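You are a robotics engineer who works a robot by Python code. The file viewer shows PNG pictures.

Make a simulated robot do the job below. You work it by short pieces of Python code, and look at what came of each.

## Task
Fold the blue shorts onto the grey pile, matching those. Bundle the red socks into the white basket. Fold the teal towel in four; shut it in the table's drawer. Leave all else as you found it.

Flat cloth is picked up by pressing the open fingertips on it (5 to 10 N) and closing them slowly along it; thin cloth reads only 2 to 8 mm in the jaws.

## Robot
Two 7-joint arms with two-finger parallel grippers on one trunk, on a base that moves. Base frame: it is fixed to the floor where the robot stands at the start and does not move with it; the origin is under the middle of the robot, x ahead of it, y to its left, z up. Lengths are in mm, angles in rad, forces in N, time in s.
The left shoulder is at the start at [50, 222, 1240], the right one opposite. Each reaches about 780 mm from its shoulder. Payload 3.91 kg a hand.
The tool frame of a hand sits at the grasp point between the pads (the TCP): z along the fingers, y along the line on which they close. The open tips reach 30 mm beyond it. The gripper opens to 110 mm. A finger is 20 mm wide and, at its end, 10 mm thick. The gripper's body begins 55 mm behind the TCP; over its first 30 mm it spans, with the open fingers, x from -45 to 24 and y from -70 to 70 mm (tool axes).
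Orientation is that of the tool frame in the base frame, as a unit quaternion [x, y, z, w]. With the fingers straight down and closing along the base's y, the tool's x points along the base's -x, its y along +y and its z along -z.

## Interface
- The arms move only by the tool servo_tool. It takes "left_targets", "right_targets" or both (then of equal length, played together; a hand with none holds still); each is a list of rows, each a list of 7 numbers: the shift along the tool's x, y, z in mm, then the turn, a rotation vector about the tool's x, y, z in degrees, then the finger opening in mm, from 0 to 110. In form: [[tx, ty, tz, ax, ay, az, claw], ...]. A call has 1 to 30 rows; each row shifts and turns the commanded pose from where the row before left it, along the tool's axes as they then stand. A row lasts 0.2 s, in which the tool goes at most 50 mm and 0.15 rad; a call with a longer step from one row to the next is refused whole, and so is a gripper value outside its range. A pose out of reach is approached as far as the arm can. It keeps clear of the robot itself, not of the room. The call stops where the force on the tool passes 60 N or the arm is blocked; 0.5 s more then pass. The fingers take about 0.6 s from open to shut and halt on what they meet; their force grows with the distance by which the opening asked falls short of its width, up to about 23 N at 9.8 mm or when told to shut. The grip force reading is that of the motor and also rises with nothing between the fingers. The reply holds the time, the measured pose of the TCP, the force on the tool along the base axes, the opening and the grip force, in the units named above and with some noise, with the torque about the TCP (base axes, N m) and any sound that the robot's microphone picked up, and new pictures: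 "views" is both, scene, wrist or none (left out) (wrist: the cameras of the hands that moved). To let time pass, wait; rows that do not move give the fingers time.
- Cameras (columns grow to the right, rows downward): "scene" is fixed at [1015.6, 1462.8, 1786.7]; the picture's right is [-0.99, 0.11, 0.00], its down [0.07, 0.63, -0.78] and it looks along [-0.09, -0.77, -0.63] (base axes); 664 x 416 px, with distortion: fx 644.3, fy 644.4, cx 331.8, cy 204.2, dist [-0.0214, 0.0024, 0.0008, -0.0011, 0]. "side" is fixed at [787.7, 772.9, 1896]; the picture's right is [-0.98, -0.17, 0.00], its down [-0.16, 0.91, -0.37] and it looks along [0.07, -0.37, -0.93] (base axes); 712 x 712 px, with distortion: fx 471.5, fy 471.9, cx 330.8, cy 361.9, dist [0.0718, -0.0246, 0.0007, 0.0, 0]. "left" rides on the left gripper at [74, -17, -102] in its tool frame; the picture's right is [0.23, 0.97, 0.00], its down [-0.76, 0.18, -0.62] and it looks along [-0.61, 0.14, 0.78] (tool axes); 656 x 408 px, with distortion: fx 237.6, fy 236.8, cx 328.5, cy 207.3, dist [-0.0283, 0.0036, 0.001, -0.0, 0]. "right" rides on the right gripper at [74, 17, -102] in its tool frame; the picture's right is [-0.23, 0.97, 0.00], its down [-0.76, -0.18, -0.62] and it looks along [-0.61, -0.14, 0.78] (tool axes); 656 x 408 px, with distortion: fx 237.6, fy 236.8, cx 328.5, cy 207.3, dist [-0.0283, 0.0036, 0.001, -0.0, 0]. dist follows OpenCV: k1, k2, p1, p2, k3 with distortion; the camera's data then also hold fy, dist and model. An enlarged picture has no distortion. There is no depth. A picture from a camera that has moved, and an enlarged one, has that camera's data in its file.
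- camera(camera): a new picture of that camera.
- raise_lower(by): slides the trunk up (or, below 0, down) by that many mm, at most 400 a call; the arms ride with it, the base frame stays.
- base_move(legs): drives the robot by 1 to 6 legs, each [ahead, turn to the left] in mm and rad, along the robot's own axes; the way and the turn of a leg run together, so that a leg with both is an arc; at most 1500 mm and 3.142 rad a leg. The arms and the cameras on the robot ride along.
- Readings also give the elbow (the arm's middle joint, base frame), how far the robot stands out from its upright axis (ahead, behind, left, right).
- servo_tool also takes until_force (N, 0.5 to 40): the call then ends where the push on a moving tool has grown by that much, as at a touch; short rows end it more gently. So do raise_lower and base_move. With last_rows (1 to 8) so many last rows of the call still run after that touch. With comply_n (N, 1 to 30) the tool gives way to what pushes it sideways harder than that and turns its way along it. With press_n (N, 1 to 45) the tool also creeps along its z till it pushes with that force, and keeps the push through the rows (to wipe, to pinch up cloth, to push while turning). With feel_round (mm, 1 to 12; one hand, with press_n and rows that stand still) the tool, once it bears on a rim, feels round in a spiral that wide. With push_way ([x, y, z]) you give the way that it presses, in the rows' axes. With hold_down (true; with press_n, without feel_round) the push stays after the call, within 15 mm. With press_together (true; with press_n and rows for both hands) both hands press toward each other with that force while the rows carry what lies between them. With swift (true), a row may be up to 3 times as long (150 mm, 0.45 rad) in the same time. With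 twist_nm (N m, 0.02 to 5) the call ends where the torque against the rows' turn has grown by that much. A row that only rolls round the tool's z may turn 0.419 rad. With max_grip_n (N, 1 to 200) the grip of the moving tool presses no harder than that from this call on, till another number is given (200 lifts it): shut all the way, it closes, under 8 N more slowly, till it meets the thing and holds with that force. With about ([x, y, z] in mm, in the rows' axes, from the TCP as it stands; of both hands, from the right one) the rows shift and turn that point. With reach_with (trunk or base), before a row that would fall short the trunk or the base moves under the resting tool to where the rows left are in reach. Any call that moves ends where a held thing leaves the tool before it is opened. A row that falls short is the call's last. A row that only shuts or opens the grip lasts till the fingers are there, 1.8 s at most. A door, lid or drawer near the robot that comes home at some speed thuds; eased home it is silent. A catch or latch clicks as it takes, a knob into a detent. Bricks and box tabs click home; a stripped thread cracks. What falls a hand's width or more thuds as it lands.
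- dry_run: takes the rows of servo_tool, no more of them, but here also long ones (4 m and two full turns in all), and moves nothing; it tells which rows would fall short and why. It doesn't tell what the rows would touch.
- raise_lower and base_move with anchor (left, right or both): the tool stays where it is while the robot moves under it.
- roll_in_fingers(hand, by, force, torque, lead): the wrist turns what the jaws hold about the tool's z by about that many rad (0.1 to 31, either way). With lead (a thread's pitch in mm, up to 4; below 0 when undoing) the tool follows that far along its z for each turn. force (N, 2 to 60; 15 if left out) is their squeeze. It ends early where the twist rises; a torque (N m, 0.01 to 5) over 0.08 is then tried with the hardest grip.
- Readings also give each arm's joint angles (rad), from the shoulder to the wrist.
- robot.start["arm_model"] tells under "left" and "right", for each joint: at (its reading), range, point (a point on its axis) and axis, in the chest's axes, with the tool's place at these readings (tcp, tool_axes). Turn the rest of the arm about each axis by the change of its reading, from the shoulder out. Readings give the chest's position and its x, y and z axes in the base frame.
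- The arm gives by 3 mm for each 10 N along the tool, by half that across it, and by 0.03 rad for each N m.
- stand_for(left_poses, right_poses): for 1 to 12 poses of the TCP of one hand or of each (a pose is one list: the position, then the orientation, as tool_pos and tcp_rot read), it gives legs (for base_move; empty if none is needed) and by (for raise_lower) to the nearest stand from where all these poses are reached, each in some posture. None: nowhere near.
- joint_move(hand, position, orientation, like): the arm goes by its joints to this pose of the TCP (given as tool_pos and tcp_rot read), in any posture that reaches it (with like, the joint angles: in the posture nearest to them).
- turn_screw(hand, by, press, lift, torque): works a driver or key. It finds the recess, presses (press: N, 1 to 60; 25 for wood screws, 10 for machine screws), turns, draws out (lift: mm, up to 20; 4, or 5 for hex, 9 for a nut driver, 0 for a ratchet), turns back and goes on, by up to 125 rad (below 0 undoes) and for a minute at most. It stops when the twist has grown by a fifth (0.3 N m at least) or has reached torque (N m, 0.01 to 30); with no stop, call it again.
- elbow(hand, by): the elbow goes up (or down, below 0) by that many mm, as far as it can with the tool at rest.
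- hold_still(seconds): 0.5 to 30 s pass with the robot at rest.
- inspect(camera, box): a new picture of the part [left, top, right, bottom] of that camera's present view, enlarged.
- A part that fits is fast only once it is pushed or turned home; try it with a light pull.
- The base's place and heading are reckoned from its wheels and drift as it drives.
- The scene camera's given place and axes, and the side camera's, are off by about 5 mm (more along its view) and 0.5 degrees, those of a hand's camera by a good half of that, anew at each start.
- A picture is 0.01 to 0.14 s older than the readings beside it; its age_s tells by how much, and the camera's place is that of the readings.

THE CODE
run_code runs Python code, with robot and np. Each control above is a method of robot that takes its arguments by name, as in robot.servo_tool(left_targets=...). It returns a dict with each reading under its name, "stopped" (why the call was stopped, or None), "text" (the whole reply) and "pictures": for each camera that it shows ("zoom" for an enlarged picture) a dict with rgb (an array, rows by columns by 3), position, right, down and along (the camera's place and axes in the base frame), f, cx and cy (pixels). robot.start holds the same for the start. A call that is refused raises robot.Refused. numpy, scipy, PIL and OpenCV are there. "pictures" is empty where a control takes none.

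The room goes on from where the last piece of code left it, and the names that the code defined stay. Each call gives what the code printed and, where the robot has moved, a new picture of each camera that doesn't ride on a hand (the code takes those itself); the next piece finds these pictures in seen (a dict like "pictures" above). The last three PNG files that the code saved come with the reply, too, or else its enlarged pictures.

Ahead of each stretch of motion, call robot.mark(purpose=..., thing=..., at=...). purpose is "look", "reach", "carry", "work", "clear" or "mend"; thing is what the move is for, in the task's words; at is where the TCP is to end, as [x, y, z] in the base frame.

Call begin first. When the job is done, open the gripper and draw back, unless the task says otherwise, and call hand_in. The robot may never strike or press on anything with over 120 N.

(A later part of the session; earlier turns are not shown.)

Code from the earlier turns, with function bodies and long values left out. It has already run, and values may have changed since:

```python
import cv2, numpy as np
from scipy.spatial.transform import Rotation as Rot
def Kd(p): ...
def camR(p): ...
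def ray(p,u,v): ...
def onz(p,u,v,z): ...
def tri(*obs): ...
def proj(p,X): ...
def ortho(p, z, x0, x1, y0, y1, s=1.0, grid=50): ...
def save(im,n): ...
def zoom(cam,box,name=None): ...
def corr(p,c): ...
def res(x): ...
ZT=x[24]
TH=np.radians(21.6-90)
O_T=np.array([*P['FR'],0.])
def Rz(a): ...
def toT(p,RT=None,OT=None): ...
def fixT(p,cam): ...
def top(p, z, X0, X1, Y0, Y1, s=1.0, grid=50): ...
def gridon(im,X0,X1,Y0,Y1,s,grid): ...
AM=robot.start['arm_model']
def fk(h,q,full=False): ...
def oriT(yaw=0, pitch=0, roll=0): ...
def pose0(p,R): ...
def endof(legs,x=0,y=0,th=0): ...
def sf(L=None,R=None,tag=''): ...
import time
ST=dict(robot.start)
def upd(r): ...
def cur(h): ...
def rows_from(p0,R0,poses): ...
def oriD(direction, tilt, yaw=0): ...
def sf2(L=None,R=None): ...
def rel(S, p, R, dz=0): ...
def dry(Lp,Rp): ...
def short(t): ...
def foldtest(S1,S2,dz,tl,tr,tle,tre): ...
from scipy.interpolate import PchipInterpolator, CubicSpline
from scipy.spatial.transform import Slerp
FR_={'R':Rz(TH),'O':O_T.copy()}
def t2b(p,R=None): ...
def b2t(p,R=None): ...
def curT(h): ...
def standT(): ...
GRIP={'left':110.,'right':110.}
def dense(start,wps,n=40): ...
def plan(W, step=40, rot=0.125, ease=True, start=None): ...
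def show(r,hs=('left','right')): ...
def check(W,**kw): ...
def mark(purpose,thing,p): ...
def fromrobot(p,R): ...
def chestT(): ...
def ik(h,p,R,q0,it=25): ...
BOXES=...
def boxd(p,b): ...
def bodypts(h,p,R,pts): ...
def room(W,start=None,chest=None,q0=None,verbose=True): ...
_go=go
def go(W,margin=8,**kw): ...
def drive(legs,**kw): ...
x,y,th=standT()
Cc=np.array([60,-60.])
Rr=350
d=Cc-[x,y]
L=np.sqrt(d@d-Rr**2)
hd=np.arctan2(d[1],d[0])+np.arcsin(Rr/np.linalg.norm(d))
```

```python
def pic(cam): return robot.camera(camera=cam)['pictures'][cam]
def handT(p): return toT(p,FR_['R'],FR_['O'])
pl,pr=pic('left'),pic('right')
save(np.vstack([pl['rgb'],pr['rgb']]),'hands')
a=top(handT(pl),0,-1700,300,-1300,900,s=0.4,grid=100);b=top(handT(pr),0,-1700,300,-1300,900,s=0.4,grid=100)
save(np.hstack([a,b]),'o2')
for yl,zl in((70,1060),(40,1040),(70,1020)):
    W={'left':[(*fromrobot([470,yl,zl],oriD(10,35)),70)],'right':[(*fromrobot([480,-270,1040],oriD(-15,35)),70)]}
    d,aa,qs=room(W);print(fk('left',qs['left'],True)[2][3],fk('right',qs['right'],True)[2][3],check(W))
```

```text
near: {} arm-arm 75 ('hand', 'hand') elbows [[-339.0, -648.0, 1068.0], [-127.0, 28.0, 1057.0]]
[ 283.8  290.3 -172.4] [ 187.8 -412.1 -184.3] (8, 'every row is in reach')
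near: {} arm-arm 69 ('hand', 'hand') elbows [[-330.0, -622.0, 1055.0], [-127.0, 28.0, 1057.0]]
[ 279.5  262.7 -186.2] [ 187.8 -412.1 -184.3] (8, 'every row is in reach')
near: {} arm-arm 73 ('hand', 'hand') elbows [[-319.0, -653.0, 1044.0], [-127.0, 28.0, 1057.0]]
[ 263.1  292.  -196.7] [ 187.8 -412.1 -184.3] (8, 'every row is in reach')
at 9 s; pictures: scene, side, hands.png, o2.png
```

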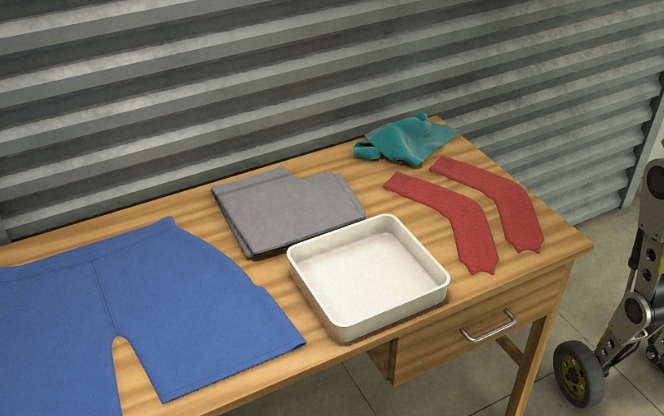

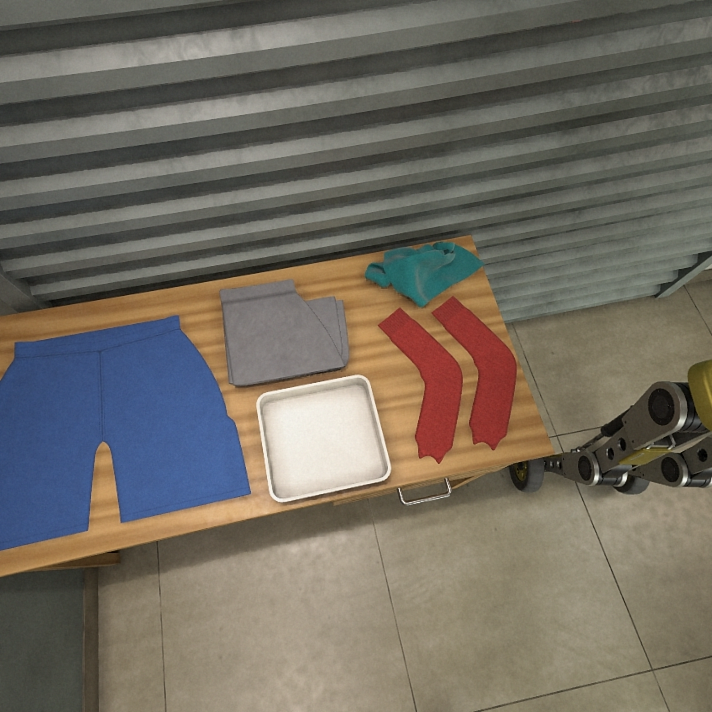

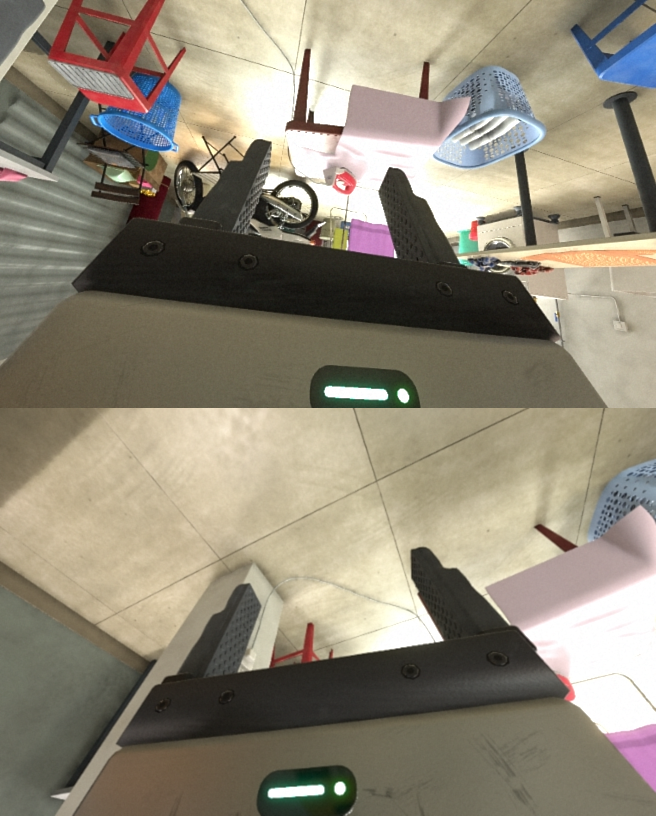

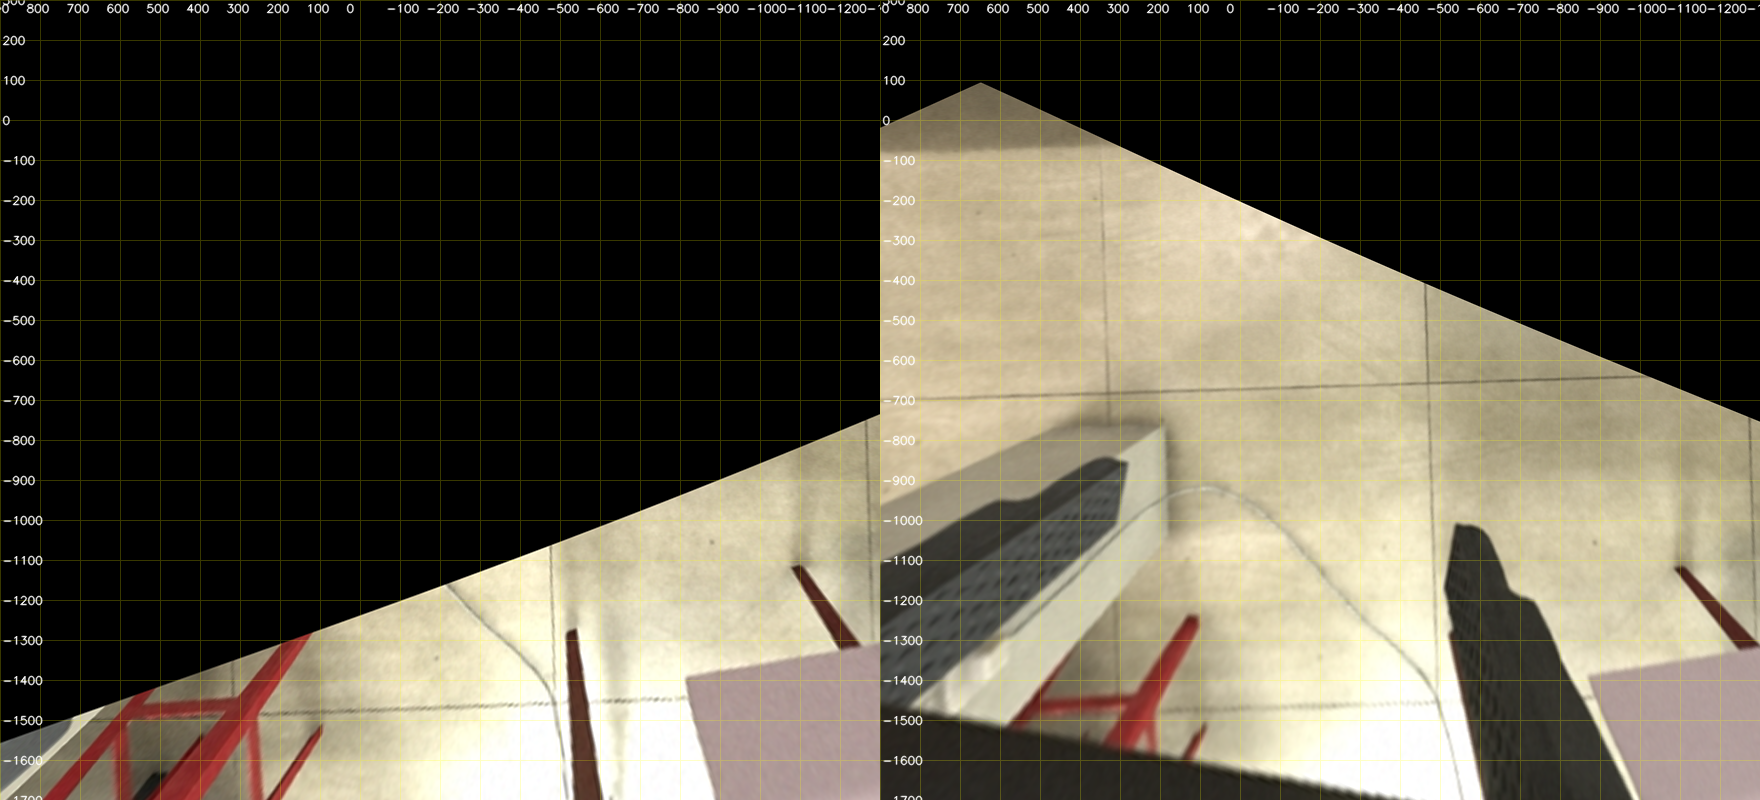

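```python
def relocate(seen_pts,true_pts):
    A=np.array(seen_pts,float)[:,:2];B=np.array(true_pts,float)[:,:2];a,b=A-A.mean(0),B-B.mean(0)
    ang=np.arctan2((a[:,0]*b[:,1]-a[:,1]*b[:,0]).sum(),(a*b).sum());Q=Rz(ang);t=np.r_[B.mean(0),0]-Q@np.r_[A.mean(0),0]
    shiftT(ang,t);print('relocated by',round(np.degrees(ang),2),'deg; residual',((Q[:2,:2]@A.T).T+t[:2]-B).round(1).tolist(),'stand',np.array(standT()))
def shiftT(ang,t):
    # true = Rz(ang) @ seen + t
    Q=Rz(ang);FR_['O']=FR_['O']-FR_['R']@Q.T@np.array(t,float);FR_['R']=FR_['R']@Q.T
print(onz(handT(pr),377,73,0),onz(handT(pr),222,152,0))
relocate([[-680,328],[-657,-468]],[[-653,366],[-655,-434]])
mark('reach','blue shorts',[85,1305,ZT+30])
r=go({'left':[(*fromrobot([480,50,1040],oriD(10,35)),70)],'right':[(*fromrobot([480,-260,1040],oriD(-15,35)),70)]},step=45)
x,y,th=standT();a=np.radians(th-90);Rr=(x+285)/(1-np.cos(a))
print('radius',Rr,'ends',endof([[Rr*a,-a],[150,0]],x,y,np.radians(th)))
r=drive([[Rr*a,-a],[100,0]])
pl,pr=pic('left'),pic('right')
save(np.vstack([pl['rgb'],pr['rgb']]),'hands')
```

```text
[-659.8 -472.2    0. ] [-690.6  325.6    0. ]
relocated by -1.8 deg; residual [[-0.0, -1.8], [0.0, 1.8]] stand [  -5.2 -397.8  168.5]
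near: {} arm-arm 69 ('hand', 'hand') elbows [[-335.0, -604.0, 1057.0], [-115.0, 47.0, 1060.0]]
  > left joints allow a turn about the tool's z of: [5.061, -2.269]
  > right joints allow a turn about the tool's z of: [2.967, -4.363]
  > stops so far: 1
left T [-484.4 -351.2 1041.5] z-ax [-58.   1. -82.] y-ax [  -2. -100.    0.] open 69.8 grip 0.1 F [-2.3 -1.1 -1.2] elbow [-333.3 -602.2 1057. ] q [0.86, 0.21, -0.94, 1.89, 0.28, -1.94, 1.14]
right T [-422.8  -48.1 1041.9] z-ax [-52.  26. -82.] y-ax [-45. -89.   0.] open 70.1 grip 0.1 F [-1.3 -4.  -0.9] elbow [-114.    80.9 1111. ] q [0.78, 0.89, -0.78, 2.11, 0.64, -1.65, 1.11]
t 11.0 stand [  -5.6 -397.7  168.5] chest z 1241.2 out [510.0, 290.0, 330.0, 520.0]
radius 348.70981071059106 ends (np.float64(-284.99999999999994), np.float64(94.05792299313691), np.float64(1.5707963267948966))
  > stops so far: 1
  > cut short: leg 1
left T [-300.2  526.8 1041. ] z-ax [ -7.  57. -82.] y-ax [-99. -12.   0.] open 69.8 grip 0.0 F [-0.9  1.4 -2.2] elbow [-527.   340.2 1056. ] q [0.85, 0.21, -0.94, 1.89, 0.28, -1.94, 1.14]
right T [   9.2  510.3 1041.9] z-ax [ 18.  55. -82.] y-ax [-95.  31.   0.] open 70.1 grip 0.1 F [-3.9  0.6 -0.3] elbow [ 180.9  223.5 1110. ] q [0.78, 0.89, -0.78, 2.11, 0.64, -1.65, 1.11]
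t 16.1 stand [-272.6   45.    87.2] chest z 1241.2 out [510.0, 290.0, 330.0, 520.0]
at 16 s; pictures: scene, side, hands.png
```

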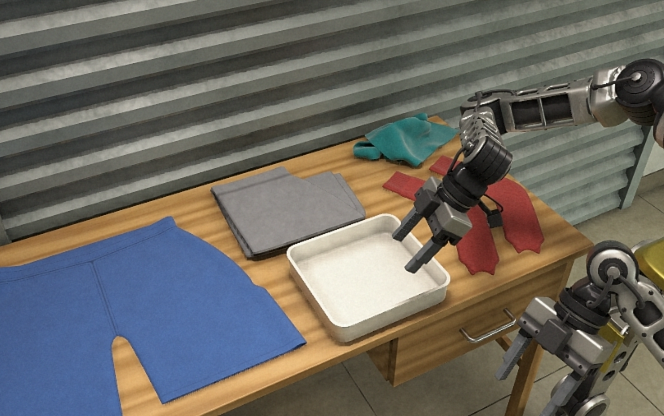

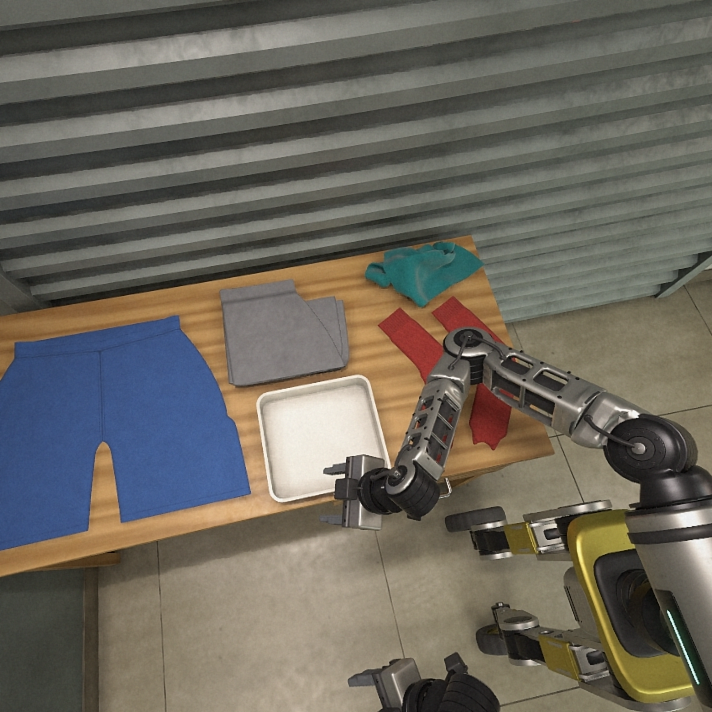

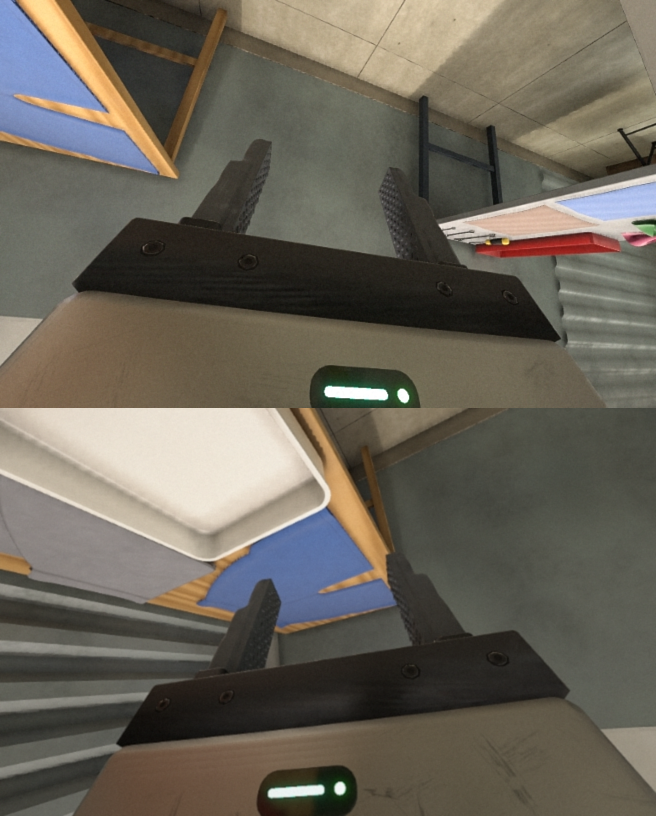

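```python
print(r['text'])
a=top(handT(pl),0,-1700,700,400,1600,s=0.4,grid=100);b=top(handT(pl),ZT+3,-100,400,900,1450,s=1.0,grid=50);c=top(handT(pr),ZT+3,-100,700,500,1450,s=1.0,grid=50)
save(a,'o1');save(b,'o2');save(c,'o3')
```

```text
time: 16.1
left_tool_pos: [658.3, 967.0, 1041.0]
left_tcp_rot: [-0.249, 0.92, 0.08, 0.291]
left_wrist_force: [0.9, 1.4, -2.2]
left_wrist_torque: [0.05, -0.08, -0.11]
left_opening: 69.8
left_finger_force: 0.0
left_joint angles: [0.852, 0.209, -0.937, 1.894, 0.279, -1.944, 1.136]
left_elbow: [397.0, 1101.0, 1056.0]
right_tool_pos: [766.0, 676.5, 1041.9]
right_tcp_rot: [-0.043, 0.952, 0.014, 0.301]
right_wrist_force: [-1.0, 3.8, -0.3]
right_wrist_torque: [-0.32, -0.05, -0.34]
right_opening: 70.1
right_finger_force: 0.1
right_joint angles: [0.782, 0.89, -0.78, 2.107, 0.642, -1.653, 1.108]
right_elbow: [571.0, 405.0, 1110.0]
trunk travel left (down, up): [-483.0, -1.0]
robot x, y, heading: [227.1, 750.3, 0.36]
stands out: [510.0, 290.0, 330.0, 520.0]
chest position: [228.8, 751.5, 1241.2]
chest axes: [[0.9371, 0.349, -0.0002], [-0.349, 0.9371, 0.0], [0.0002, 0.0001, 1.0]]
stops so far: 1
cut short: leg 1
at 16 s; pictures: o1.png, o2.png, o3.png
```

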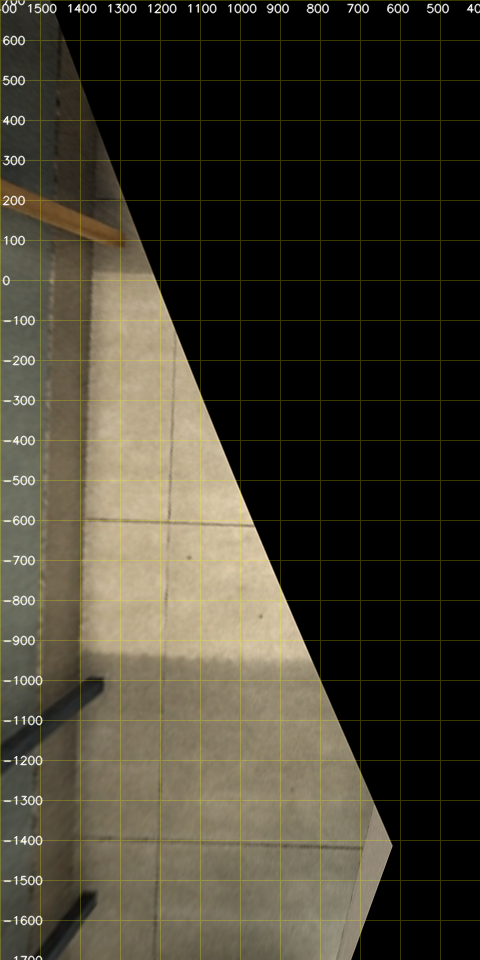

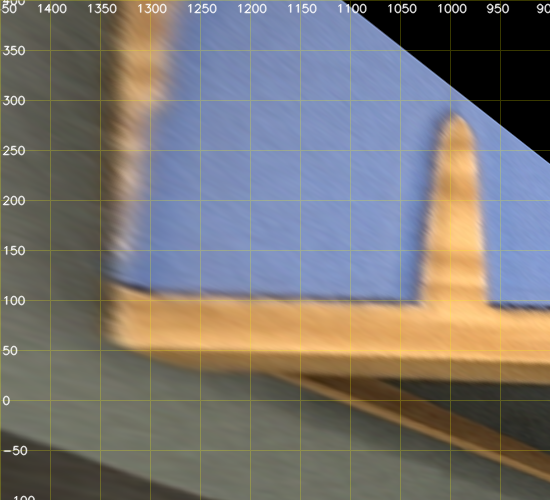

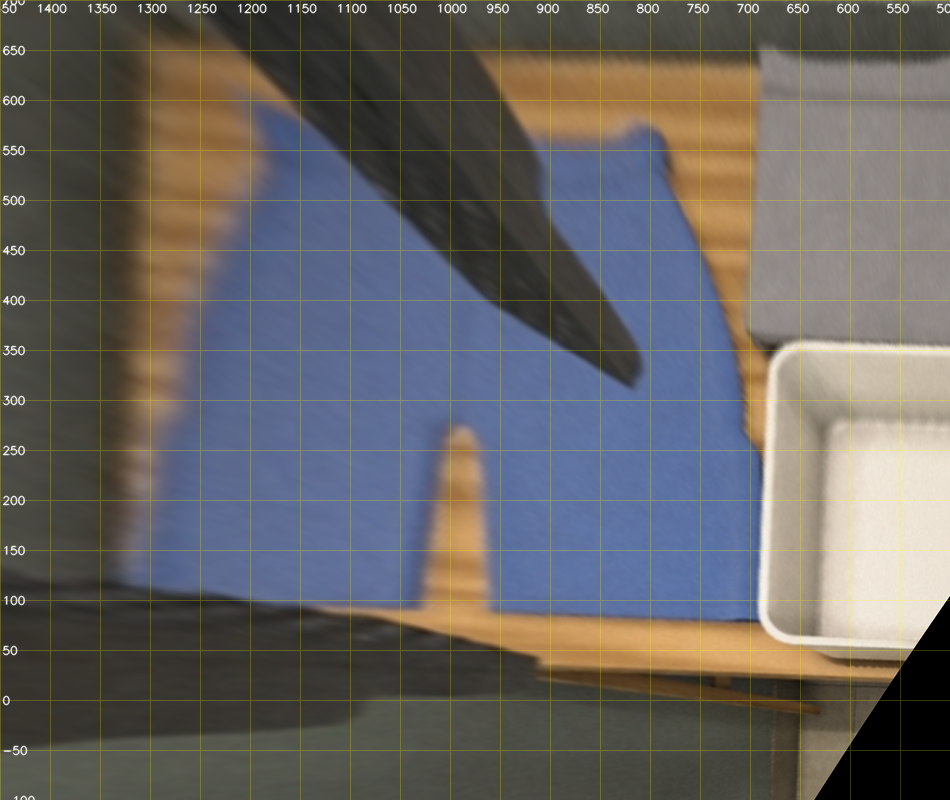

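```python
relocate([[-605,1178],[-1405,1203],[283,993]],[[-653,1165],[-1453,1165],[238,1010]])
def poseB(p,R):
    q,Q=t2b(p,R);return list(map(float,q))+list(map(float,Rot.from_matrix(Q).as_quat()))
def sf2(L=None,R=None):
    kw={}
    if L: kw['left_poses']=[poseB(*a) for a in L]
    if R: kw['right_poses']=[poseB(*a) for a in R]
    r=robot.stand_for(**kw)
    if r.get('legs') is None: return None
    x,y,th=standT();x_,y_,t_=endof(r['legs'],x,y,np.radians(th))
    return (round(x_),round(y_),round((np.degrees(t_)+180)%360-180),r['by'])
t0=time.time();found={}
rng=np.random.default_rng(0)
for hd in (0,15,30,45,60,75):
  for X in (-230,-185,-135):
    for Y in (750,850):
        S=np.array([X,Y,0]);Q=Rz(np.radians(hd))
        s=sf2([(S+Q@[610,222,835],Q@oriD(0,0))],[(S+Q@[610,-222,835],Q@oriD(0,0))])
        print((X,Y,hd),s,end=' | ')
  print()
print(time.time()-t0)
```

```text
relocated by 1.85 deg; residual [[-0.7, 0.7], [-1.1, -0.2], [1.8, -0.5]] stand [-284.8   44.1   89.1]
(-230, 750, 0) (-199, 718, -1, -200.0) | (-230, 850, 0) (-196, 868, -1, -200.0) | (-185, 750, 0) None | (-185, 850, 0) None | (-135, 750, 0) None | (-135, 850, 0) None | 
(-230, 750, 15) None | (-230, 850, 15) (-194, 1018, 29, -200.0) | (-185, 750, 15) None | (-185, 850, 15) None | (-135, 750, 15) None | (-135, 850, 15) None | 
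(-230, 750, 30) (-195, 943, 29, -100.0) | (-230, 850, 30) (-194, 1018, 29, -200.0) | (-185, 750, 30) (-194, 1018, 29, -200.0) | (-185, 850, 30) (-194, 1018, 29, -200.0) | (-135, 750, 30) (-194, 1018, 29, -200.0) | (-135, 850, 30) (-194, 1018, 29, -200.0) | 
(-230, 750, 45) (-194, 1018, 29, -100.0) | (-230, 850, 45) (-194, 1018, 29, -200.0) | (-185, 750, 45) (-194, 1018, 29, -200.0) | (-185, 850, 45) (-194, 1018, 29, -200.0) | (-135, 750, 45) (-194, 1018, 29, -200.0) | (-135, 850, 45) None | 
(-230, 750, 60) (-194, 1018, 89, -100.0) | (-230, 850, 60) (-269, 1019, 59, -100.0) | (-185, 750, 60) (-194, 1018, 89, -200.0) | (-185, 850, 60) (-269, 1019, 59, -200.0) | (-135, 750, 60) (-269, 1019, 59, -200.0) | (-135, 850, 60) (-269, 1019, 59, -200.0) | 
(-230, 750, 75) (-270, 944, 89, -100.0) | (-230, 850, 75) (-194, 1018, 89, -100.0) | (-185, 750, 75) (-195, 943, 89, -100.0) | (-185, 850, 75) (-194, 1018, 89, -100.0) | (-135, 750, 75) (-195, 943, 89, -100.0) | (-135, 850, 75) (-194, 1018, 89, -200.0) | 
5.346555233001709
at 16 s; pictures: scene, side
```

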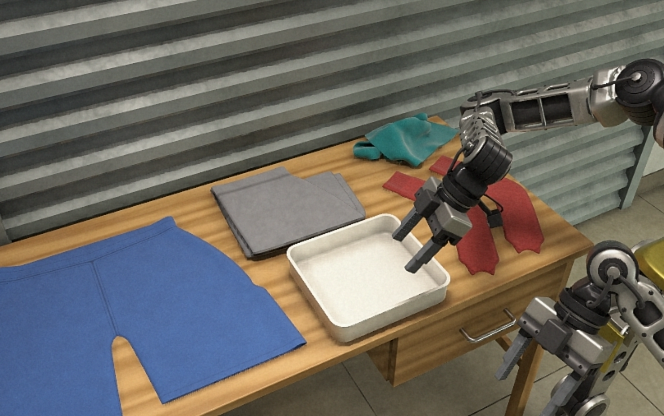

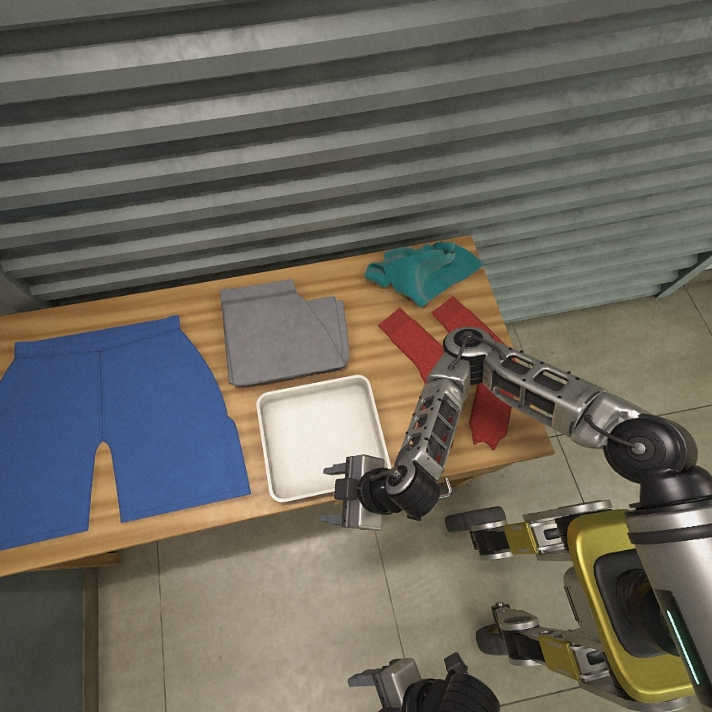

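```python
def zT(cam,box,name=None):
    p=zoom(cam,box,name)
    return fixT(p,cam) if cam in('side','scene') else handT(p)
a=zT('side',[432,432,712,712]);b=zT('scene',[470,220,664,416])
s_=fixT(pic('side'),'side')
save(np.hstack([top(s_,z,-550,50,-250,350,s=0.9,grid=50) for z in (850,930)]),'o1');save(a['rgb'],'o2');save(b['rgb'],'o3')
```

```text
at 16 s; pictures: o1.png, o2.png, o3.png
```

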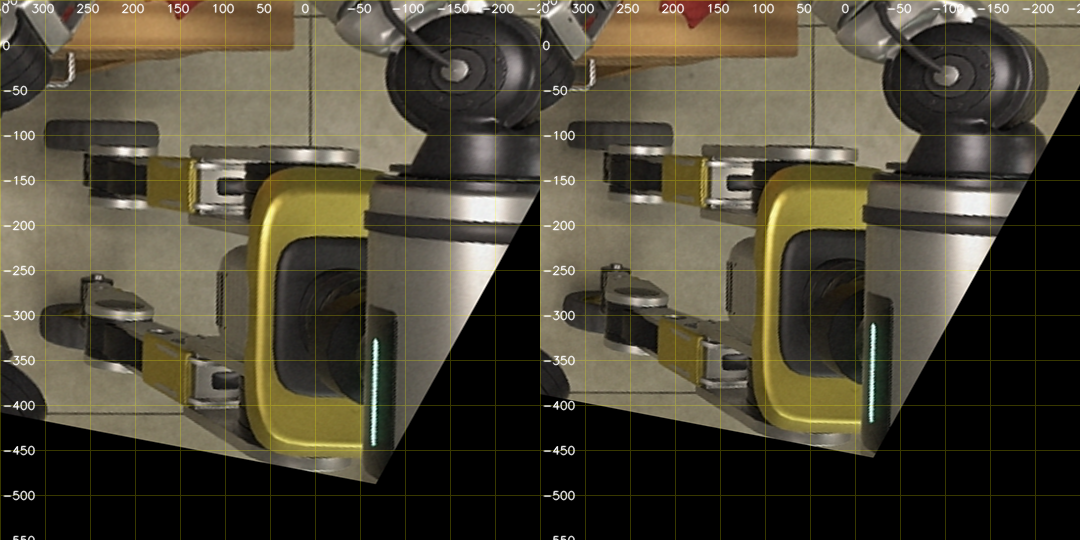

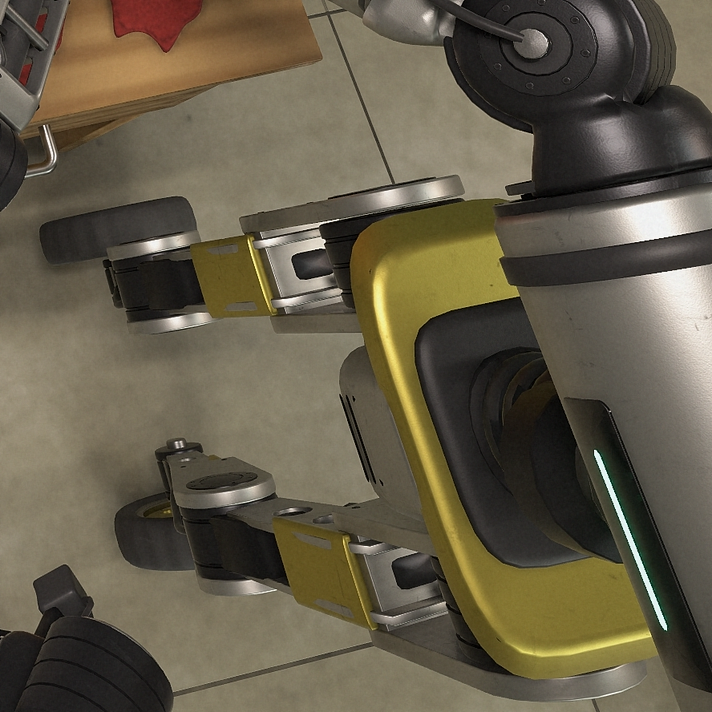

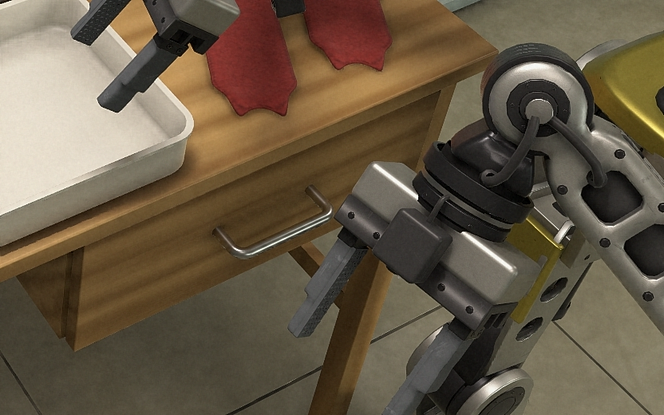

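```python
mark('reach','blue shorts',[85,1305,ZT+30])
r=drive([[400,0]])
pl,pr=pic('left'),pic('right')
b=top(handT(pl),ZT+3,-100,700,700,1450,s=1.0,grid=50);c=top(handT(pr),ZT+3,-100,700,700,1450,s=1.0,grid=50)
save(np.hstack([b,c]),'o2');save(np.vstack([pl['rgb'],pr['rgb']]),'hands')
```

```text
> stops so far: 1
left T [-321.4  915.8 1041.6] z-ax [ -9.  57. -82.] y-ax [-99. -15.   0.] open 69.8 grip 0.0 F [-0.   2.4 -0.2] elbow [-541.3  722.5 1056. ] q [0.85, 0.21, -0.94, 1.89, 0.28, -1.94, 1.14]
right T [ -11.9  909.7 1042.5] z-ax [ 16.  55. -82.] y-ax [-96.  28.   0.] open 70.1 grip 0.1 F [-0.9  0.5 -1.5] elbow [ 169.1  629.2 1111. ] q [0.78, 0.89, -0.78, 2.11, 0.64, -1.65, 1.11]
t 18.7 stand [-280.8  436.4   88.7] chest z 1241.3 out [510.0, 290.0, 330.0, 520.0]
at 19 s; pictures: scene, side, o2.png, hands.png
```

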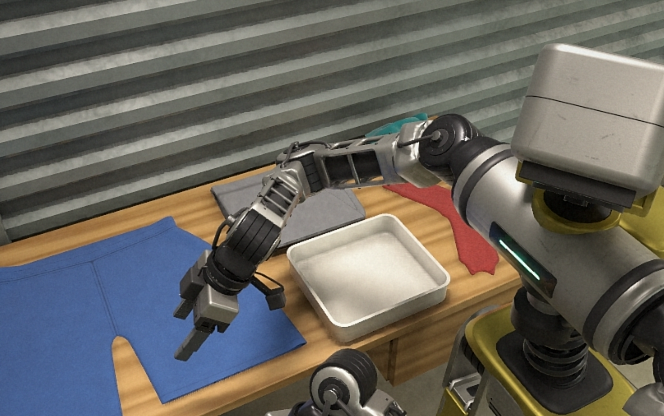

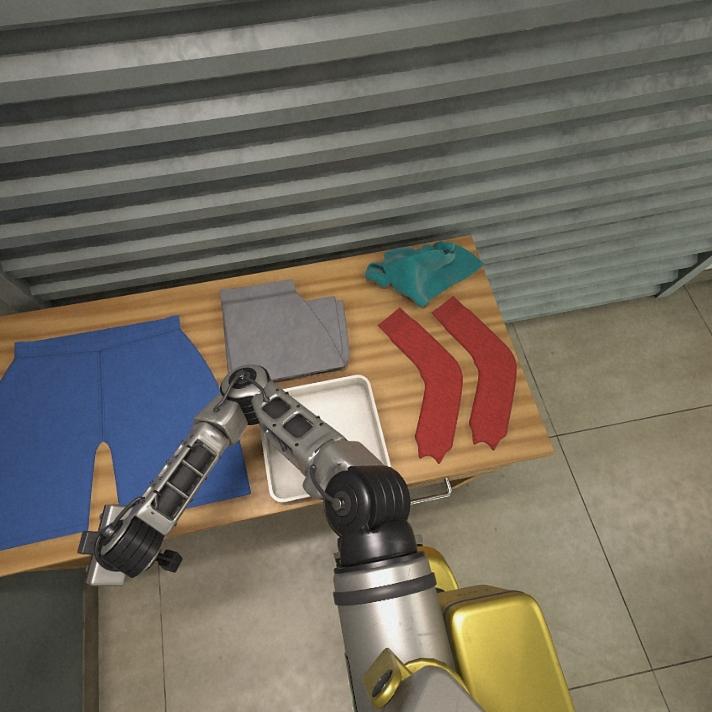

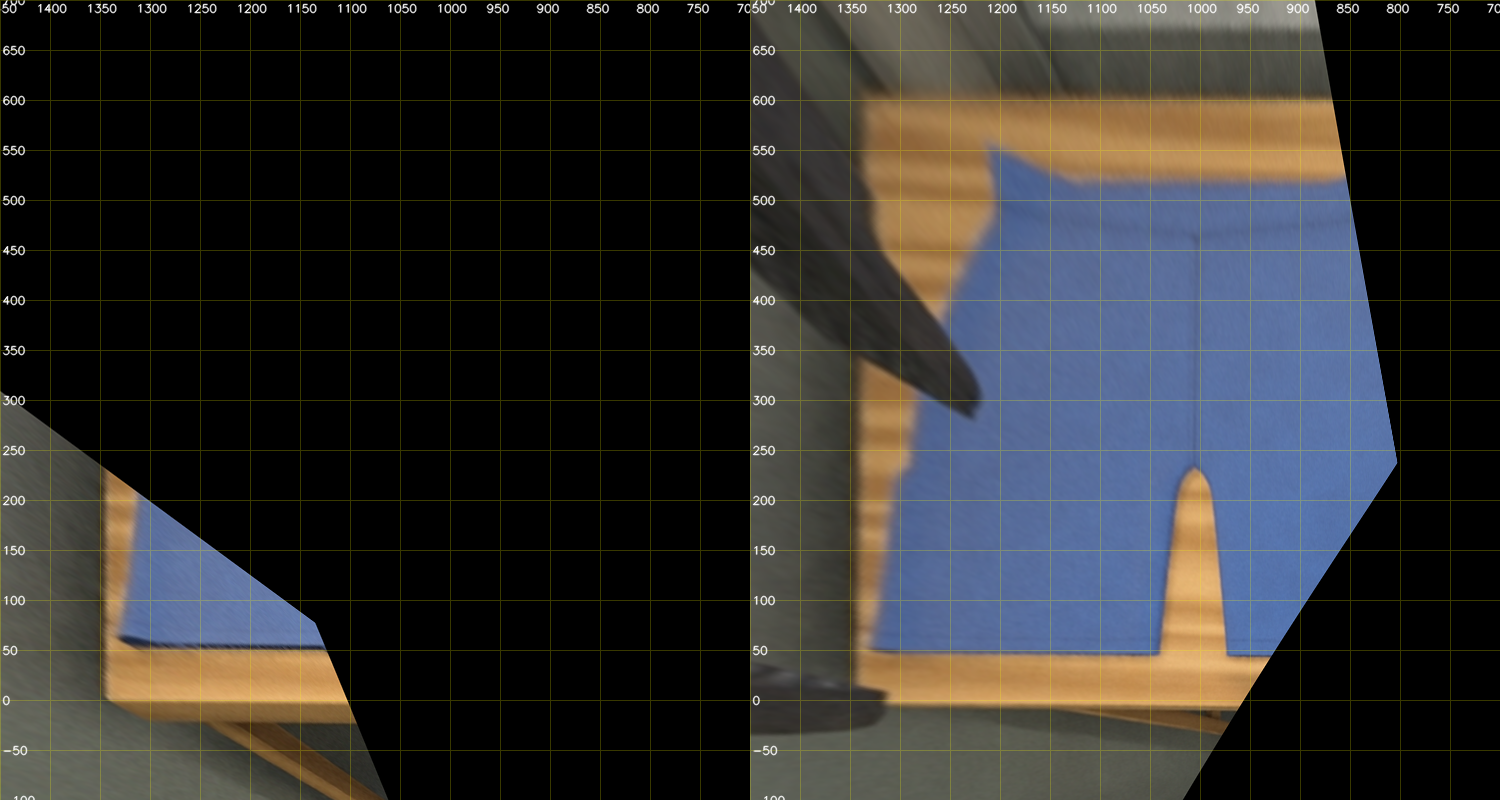

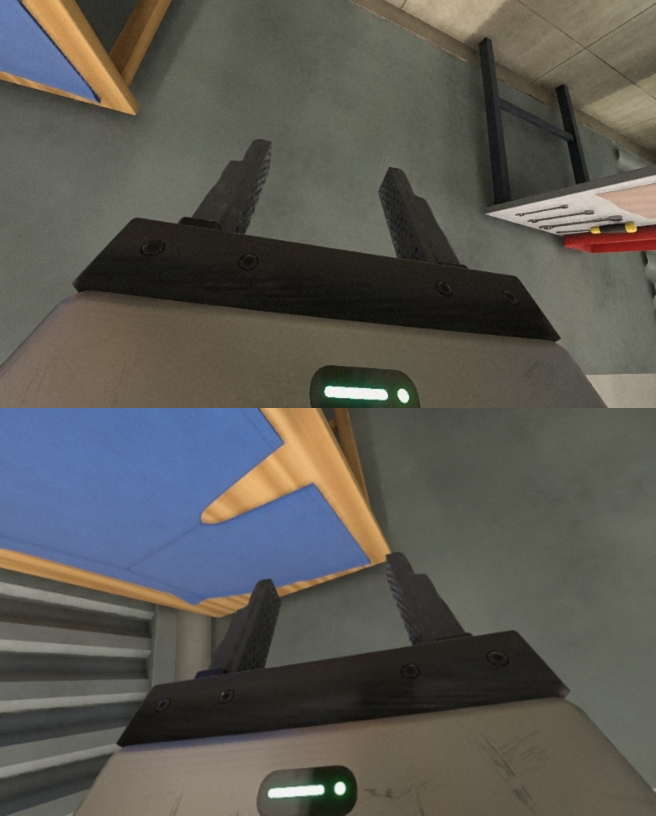

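```python
relocate([[233,1005],[45,1041],[465,1005],[0,1343]],[[238,1010],[51,1044],[469,1010],[2,1346]])
mark('reach','blue shorts',[85,1305,ZT+30])
r=upd(robot.raise_lower(by=-150));show(r)
x,y,th=standT();tg=np.array([-207,762.]);d=tg-[x,y]
ch=np.arctan2(d[1],d[0]);a=2*(ch-np.radians(th));Ls=np.linalg.norm(d)*(a/2)/np.sin(a/2)
print('arc',Ls,np.degrees(a),'end heading',th+np.degrees(a))
r=drive([[Ls,a]])
pl,pr=pic('left'),pic('right')
b=top(handT(pl),ZT+3,-100,700,700,1450,s=1.0,grid=50);c=top(handT(pr),ZT+3,-100,700,700,1450,s=1.0,grid=50)
save(np.hstack([b,c]),'o2');save(np.vstack([pl['rgb'],pr['rgb']]),'hands')
```

```text
relocated by 0.36 deg; residual [[-0.2, -0.7], [-1.4, 0.1], [0.8, 0.8], [0.7, -0.2]] stand [-272.3  437.5   89.1]
  > stops so far: 1
left T [-316.   917.6  892.6] z-ax [ -9.  57. -82.] y-ax [-99. -16.   0.] open 69.8 grip 0.2 F [-0.4  0.6 -1.7] elbow [-534.3  722.9  907. ] q [0.86, 0.21, -0.94, 1.9, 0.28, -1.95, 1.13]
right T [ -6.5 913.7 892.6] z-ax [ 16.  55. -82.] y-ax [-96.  27.   0.] open 70.1 grip 0.1 F [-4.7  0.7 -0.3] elbow [176.6 634.  961. ] q [0.78, 0.89, -0.78, 2.11, 0.65, -1.66, 1.11]
t 21.1 stand [-272.4  438.    89.1] chest z 1090.8 out [510.0, 290.0, 330.0, 520.0]
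arc 332.36719477343183 -21.03262226910607 end heading 68.06536001961236
  > stops so far: 1
left T [ -68.1 1218.8  891.1] z-ax [ 13.  56. -82.] y-ax [-97.  22.   0.] open 69.8 grip 0.1 F [ 1.6  1.5 -1.7] elbow [-343.9 1120.   906. ] q [0.85, 0.21, -0.94, 1.89, 0.28, -1.95, 1.14]
right T [ 216.8 1099.   892.4] z-ax [ 35.  45. -82.] y-ax [-79.  61.   0.] open 70.1 grip 0.0 F [-1.8  2.7 -1.5] elbow [281.4 771.4 960. ] q [0.78, 0.89, -0.78, 2.11, 0.64, -1.66, 1.11]
t 23.5 stand [-207.7  760.6   67.1] chest z 1090.8 out [510.0, 290.0, 330.0, 520.0]
at 23 s; pictures: scene, side, o2.png, hands.png
```

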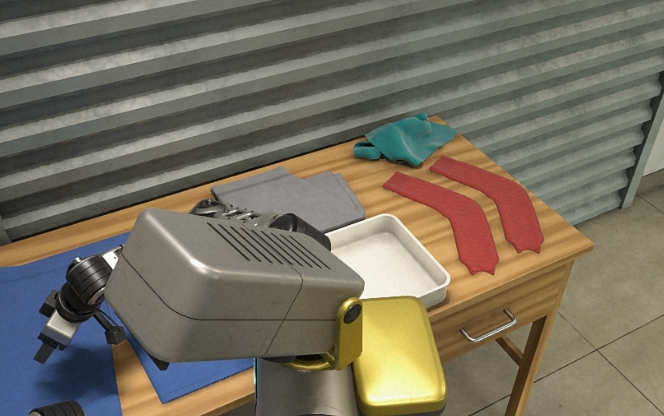

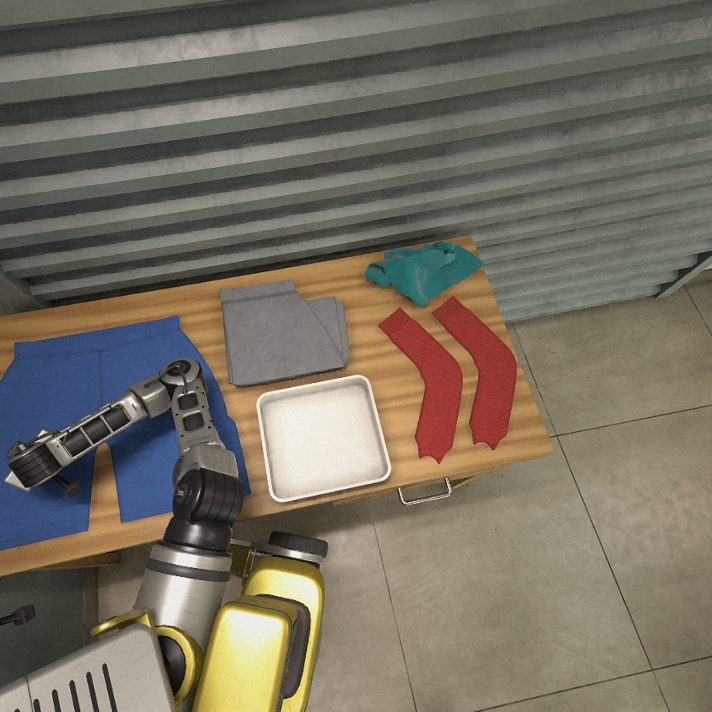

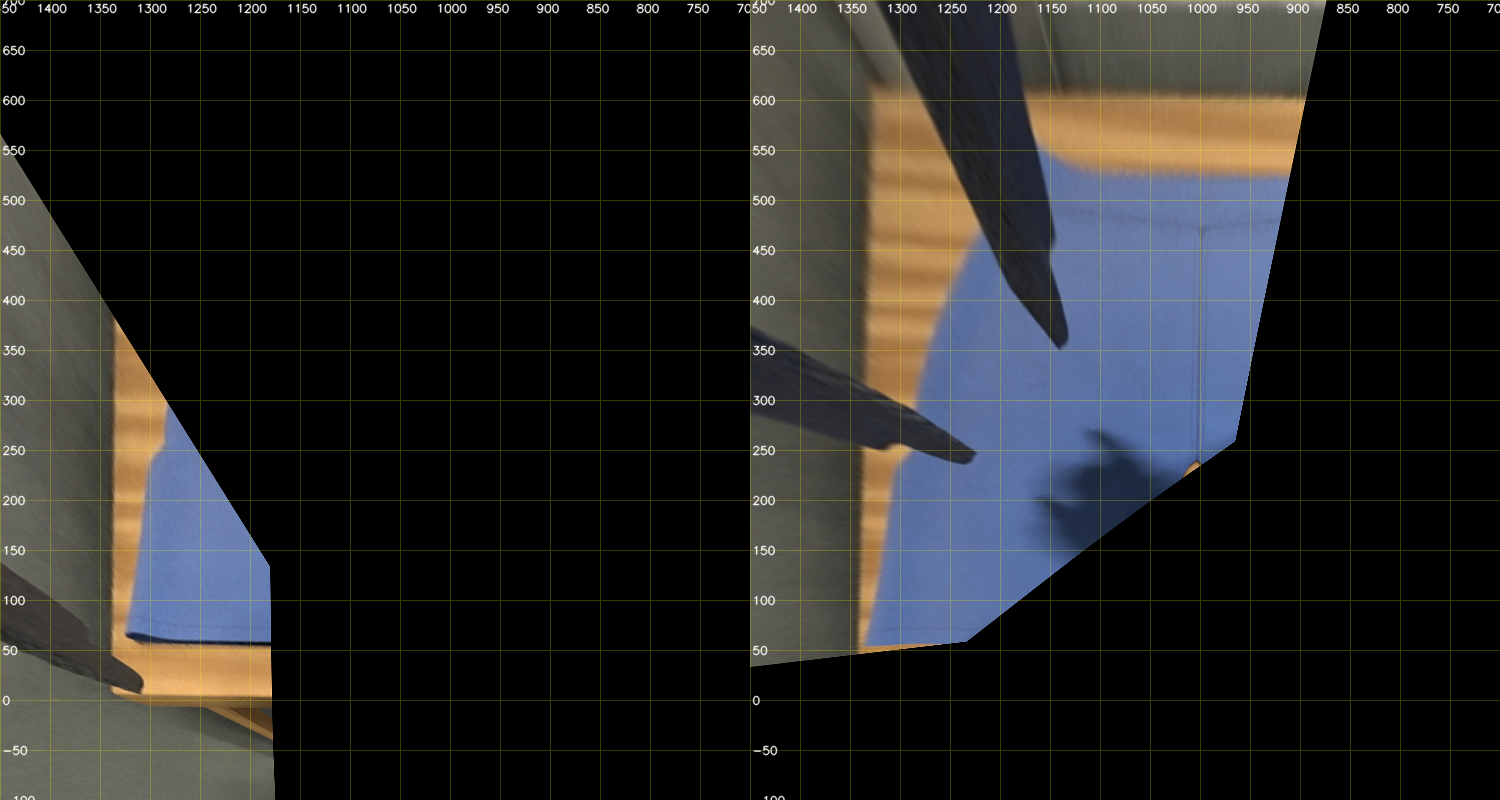

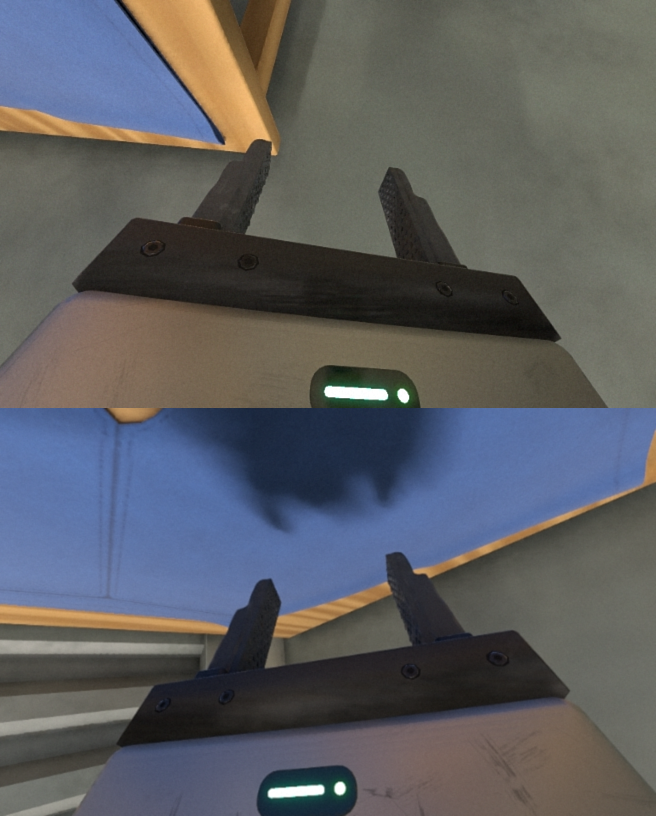

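```python
relocate([[8,1338],[239,1003],[471,999]],[[2,1346],[238,1010],[469,1010]])
def tcp_for(c,R,h=0):
    # TCP such that the fingertips' lowest edge is at c (xy), h above the table
    x=R[:,0]*(-1 if R[2,0]>0 else 1);k=min(1,abs(x[2])/0.15)
    return np.array([c[0],c[1],ZT+h])-30*R[:,2]-10*k*x
def chest_at(S,z=None): return np.array([S[0],S[1],z or ST['chest position'][2]]),Rz(np.radians(S[2]))
def dryS(Wlist):
    # Wlist: [(stand,{hand:(p,R)})...] -> dry run as seen from the robot
    x,y,th=standT();out={'left':[],'right':[]}
    for S,w in Wlist:
        Q=Rz(np.radians(th-S[2]))
        for h,(p,R) in w.items(): out[h].append((Q@(np.array(p,float)-[S[0],S[1],0])+[x,y,0],Q@R,60))
    out={h:v for h,v in out.items() if v}
    t=robot.dry_run(**{h+'_targets':rows_from(*curT(h),v) for h,v in out.items()})['text']
    return short(t),out
S1=standT();S2=(S1[0],S1[1],30);Sm=(S1[0],S1[1],49)
for tl,dl,tr in((25,90,33),(20,90,30),(28,85,33),(25,80,28)):
    RL=oriD(dl,tl);RR=oriD(46,tr)
    apL=([95,1130,ZT+215],oriD(80,20));apR=([493,1040,ZT+160],oriD(36,52))
    seq=[(S1,{'left':(tcp_for([92,1305],RL,40),RL),'right':(tcp_for([495,1182],RR,40),RR)}),
         (S1,{'left':(tcp_for([92,1305],RL,0),RL),'right':(tcp_for([495,1182],RR,0),RR)}),
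         (S1,{'left':apL,'right':apR}),(Sm,{'left':apL,'right':apR}),(S2,{'left':apL,'right':apR}),
         (S2,{'left':([92,900,ZT+170],oriD(85,5)),'right':([495,930,ZT+110],oriD(35,40))}),
         (S2,{'left':(tcp_for([92,715],oriD(90,0),12),oriD(90,0)),'right':(tcp_for([495,838],oriD(28,25),12),oriD(28,25))})]
    t,out=dryS(seq);print((tl,dl,tr),t)
    room({h:v[:3] for h,v in out.items()})
    d,aa,qs=room(out);print({h:np.round(q,2).tolist() for h,q in qs.items()})
```

```text
relocated by 0.53 deg; residual [[0.9, -1.5], [-1.0, 1.7], [0.1, -0.2]] stand [-207.4  765.2   67.6]
(25, 90, 33) left hand would fall short: row 1, 2 (row 1: joint 2 at its end (1 is at the shoulder); short by 5.0 mm and 0.0 rad; the last pose is in reach with the trunk moved by -50.0 mm)
near: {('left', 'left wall'): (59, 'tip'), ('right', 'table'): (39, 'cam')} arm-arm 151 ('hand', 'hand') elbows [[-194.0, 1114.0, 1131.0], [309.0, 673.0, 1041.0]]
near: {('left', 'left wall'): (59, 'tip'), ('right', 'left wall'): (-18, 'hand'), ('right', 'table'): (47, 'cam')} arm-arm 19 ('cam', 'upper') elbows [[-169.0, 1083.0, 1027.0], [238.0, 892.0, 975.0]]
{'left': [1.33, -0.4, -1.61, 1.5, 1.35, -1.61, 2.94], 'right': [1.06, 0.53, -0.81, 1.1, 0.8, -1.35, 0.37]}
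(20, 90, 30) left hand would fall short: row 1, 2 (row 1: joint 2 at its end (1 is at the shoulder); short by 10.0 mm and 0.017 rad; the last pose is in reach with the trunk moved by -50.0 mm)
near: {('left', 'left wall'): (59, 'tip'), ('right', 'table'): (44, 'cam')} arm-arm 151 ('hand', 'hand') elbows [[-195.0, 1114.0, 1138.0], [309.0, 673.0, 1042.0]]
near: {('left', 'left wall'): (59, 'tip'), ('right', 'left wall'): (-19, 'hand'), ('right', 'table'): (53, 'cam')} arm-arm 19 ('cam', 'upper') elbows [[-169.0, 1083.0, 1028.0], [238.0, 892.0, 975.0]]
{'left': [1.34, -0.4, -1.61, 1.5, 1.35, -1.61, 2.95], 'right': [1.06, 0.53, -0.81, 1.1, 0.8, -1.35, 0.37]}
(28, 85, 33) every row is in reach
near: {('left', 'left wall'): (59, 'tip'), ('right', 'table'): (39, 'cam')} arm-arm 151 ('hand', 'hand') elbows [[-181.0, 1105.0, 1087.0], [309.0, 673.0, 1041.0]]
near: {('left', 'left wall'): (59, 'tip'), ('right', 'left wall'): (-18, 'hand'), ('right', 'table'): (48, 'cam')} arm-arm 19 ('cam', 'upper') elbows [[-169.0, 1083.0, 1028.0], [238.0, 892.0, 974.0]]
{'left': [1.33, -0.4, -1.61, 1.5, 1.35, -1.61, 2.95], 'right': [1.06, 0.53, -0.81, 1.1, 0.8, -1.35, 0.37]}
(25, 80, 28) every row is in reach
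near: {('left', 'left wall'): (59, 'tip'), ('right', 'table'): (47, 'cam')} arm-arm 152 ('hand', 'hand') elbows [[-182.0, 1106.0, 1090.0], [309.0, 673.0, 1042.0]]
near: {('left', 'left wall'): (59, 'tip'), ('right', 'left wall'): (-18, 'hand'), ('right', 'table'): (57, 'cam')} arm-arm 19 ('cam', 'upper') elbows [[-170.0, 1082.0, 1026.0], [238.0, 891.0, 975.0]]
{'left': [1.33, -0.4, -1.6, 1.5, 1.34, -1.62, 2.94], 'right': [1.06, 0.53, -0.81, 1.1, 0.8, -1.35, 0.37]}
at 23 s; pictures: scene, side
```

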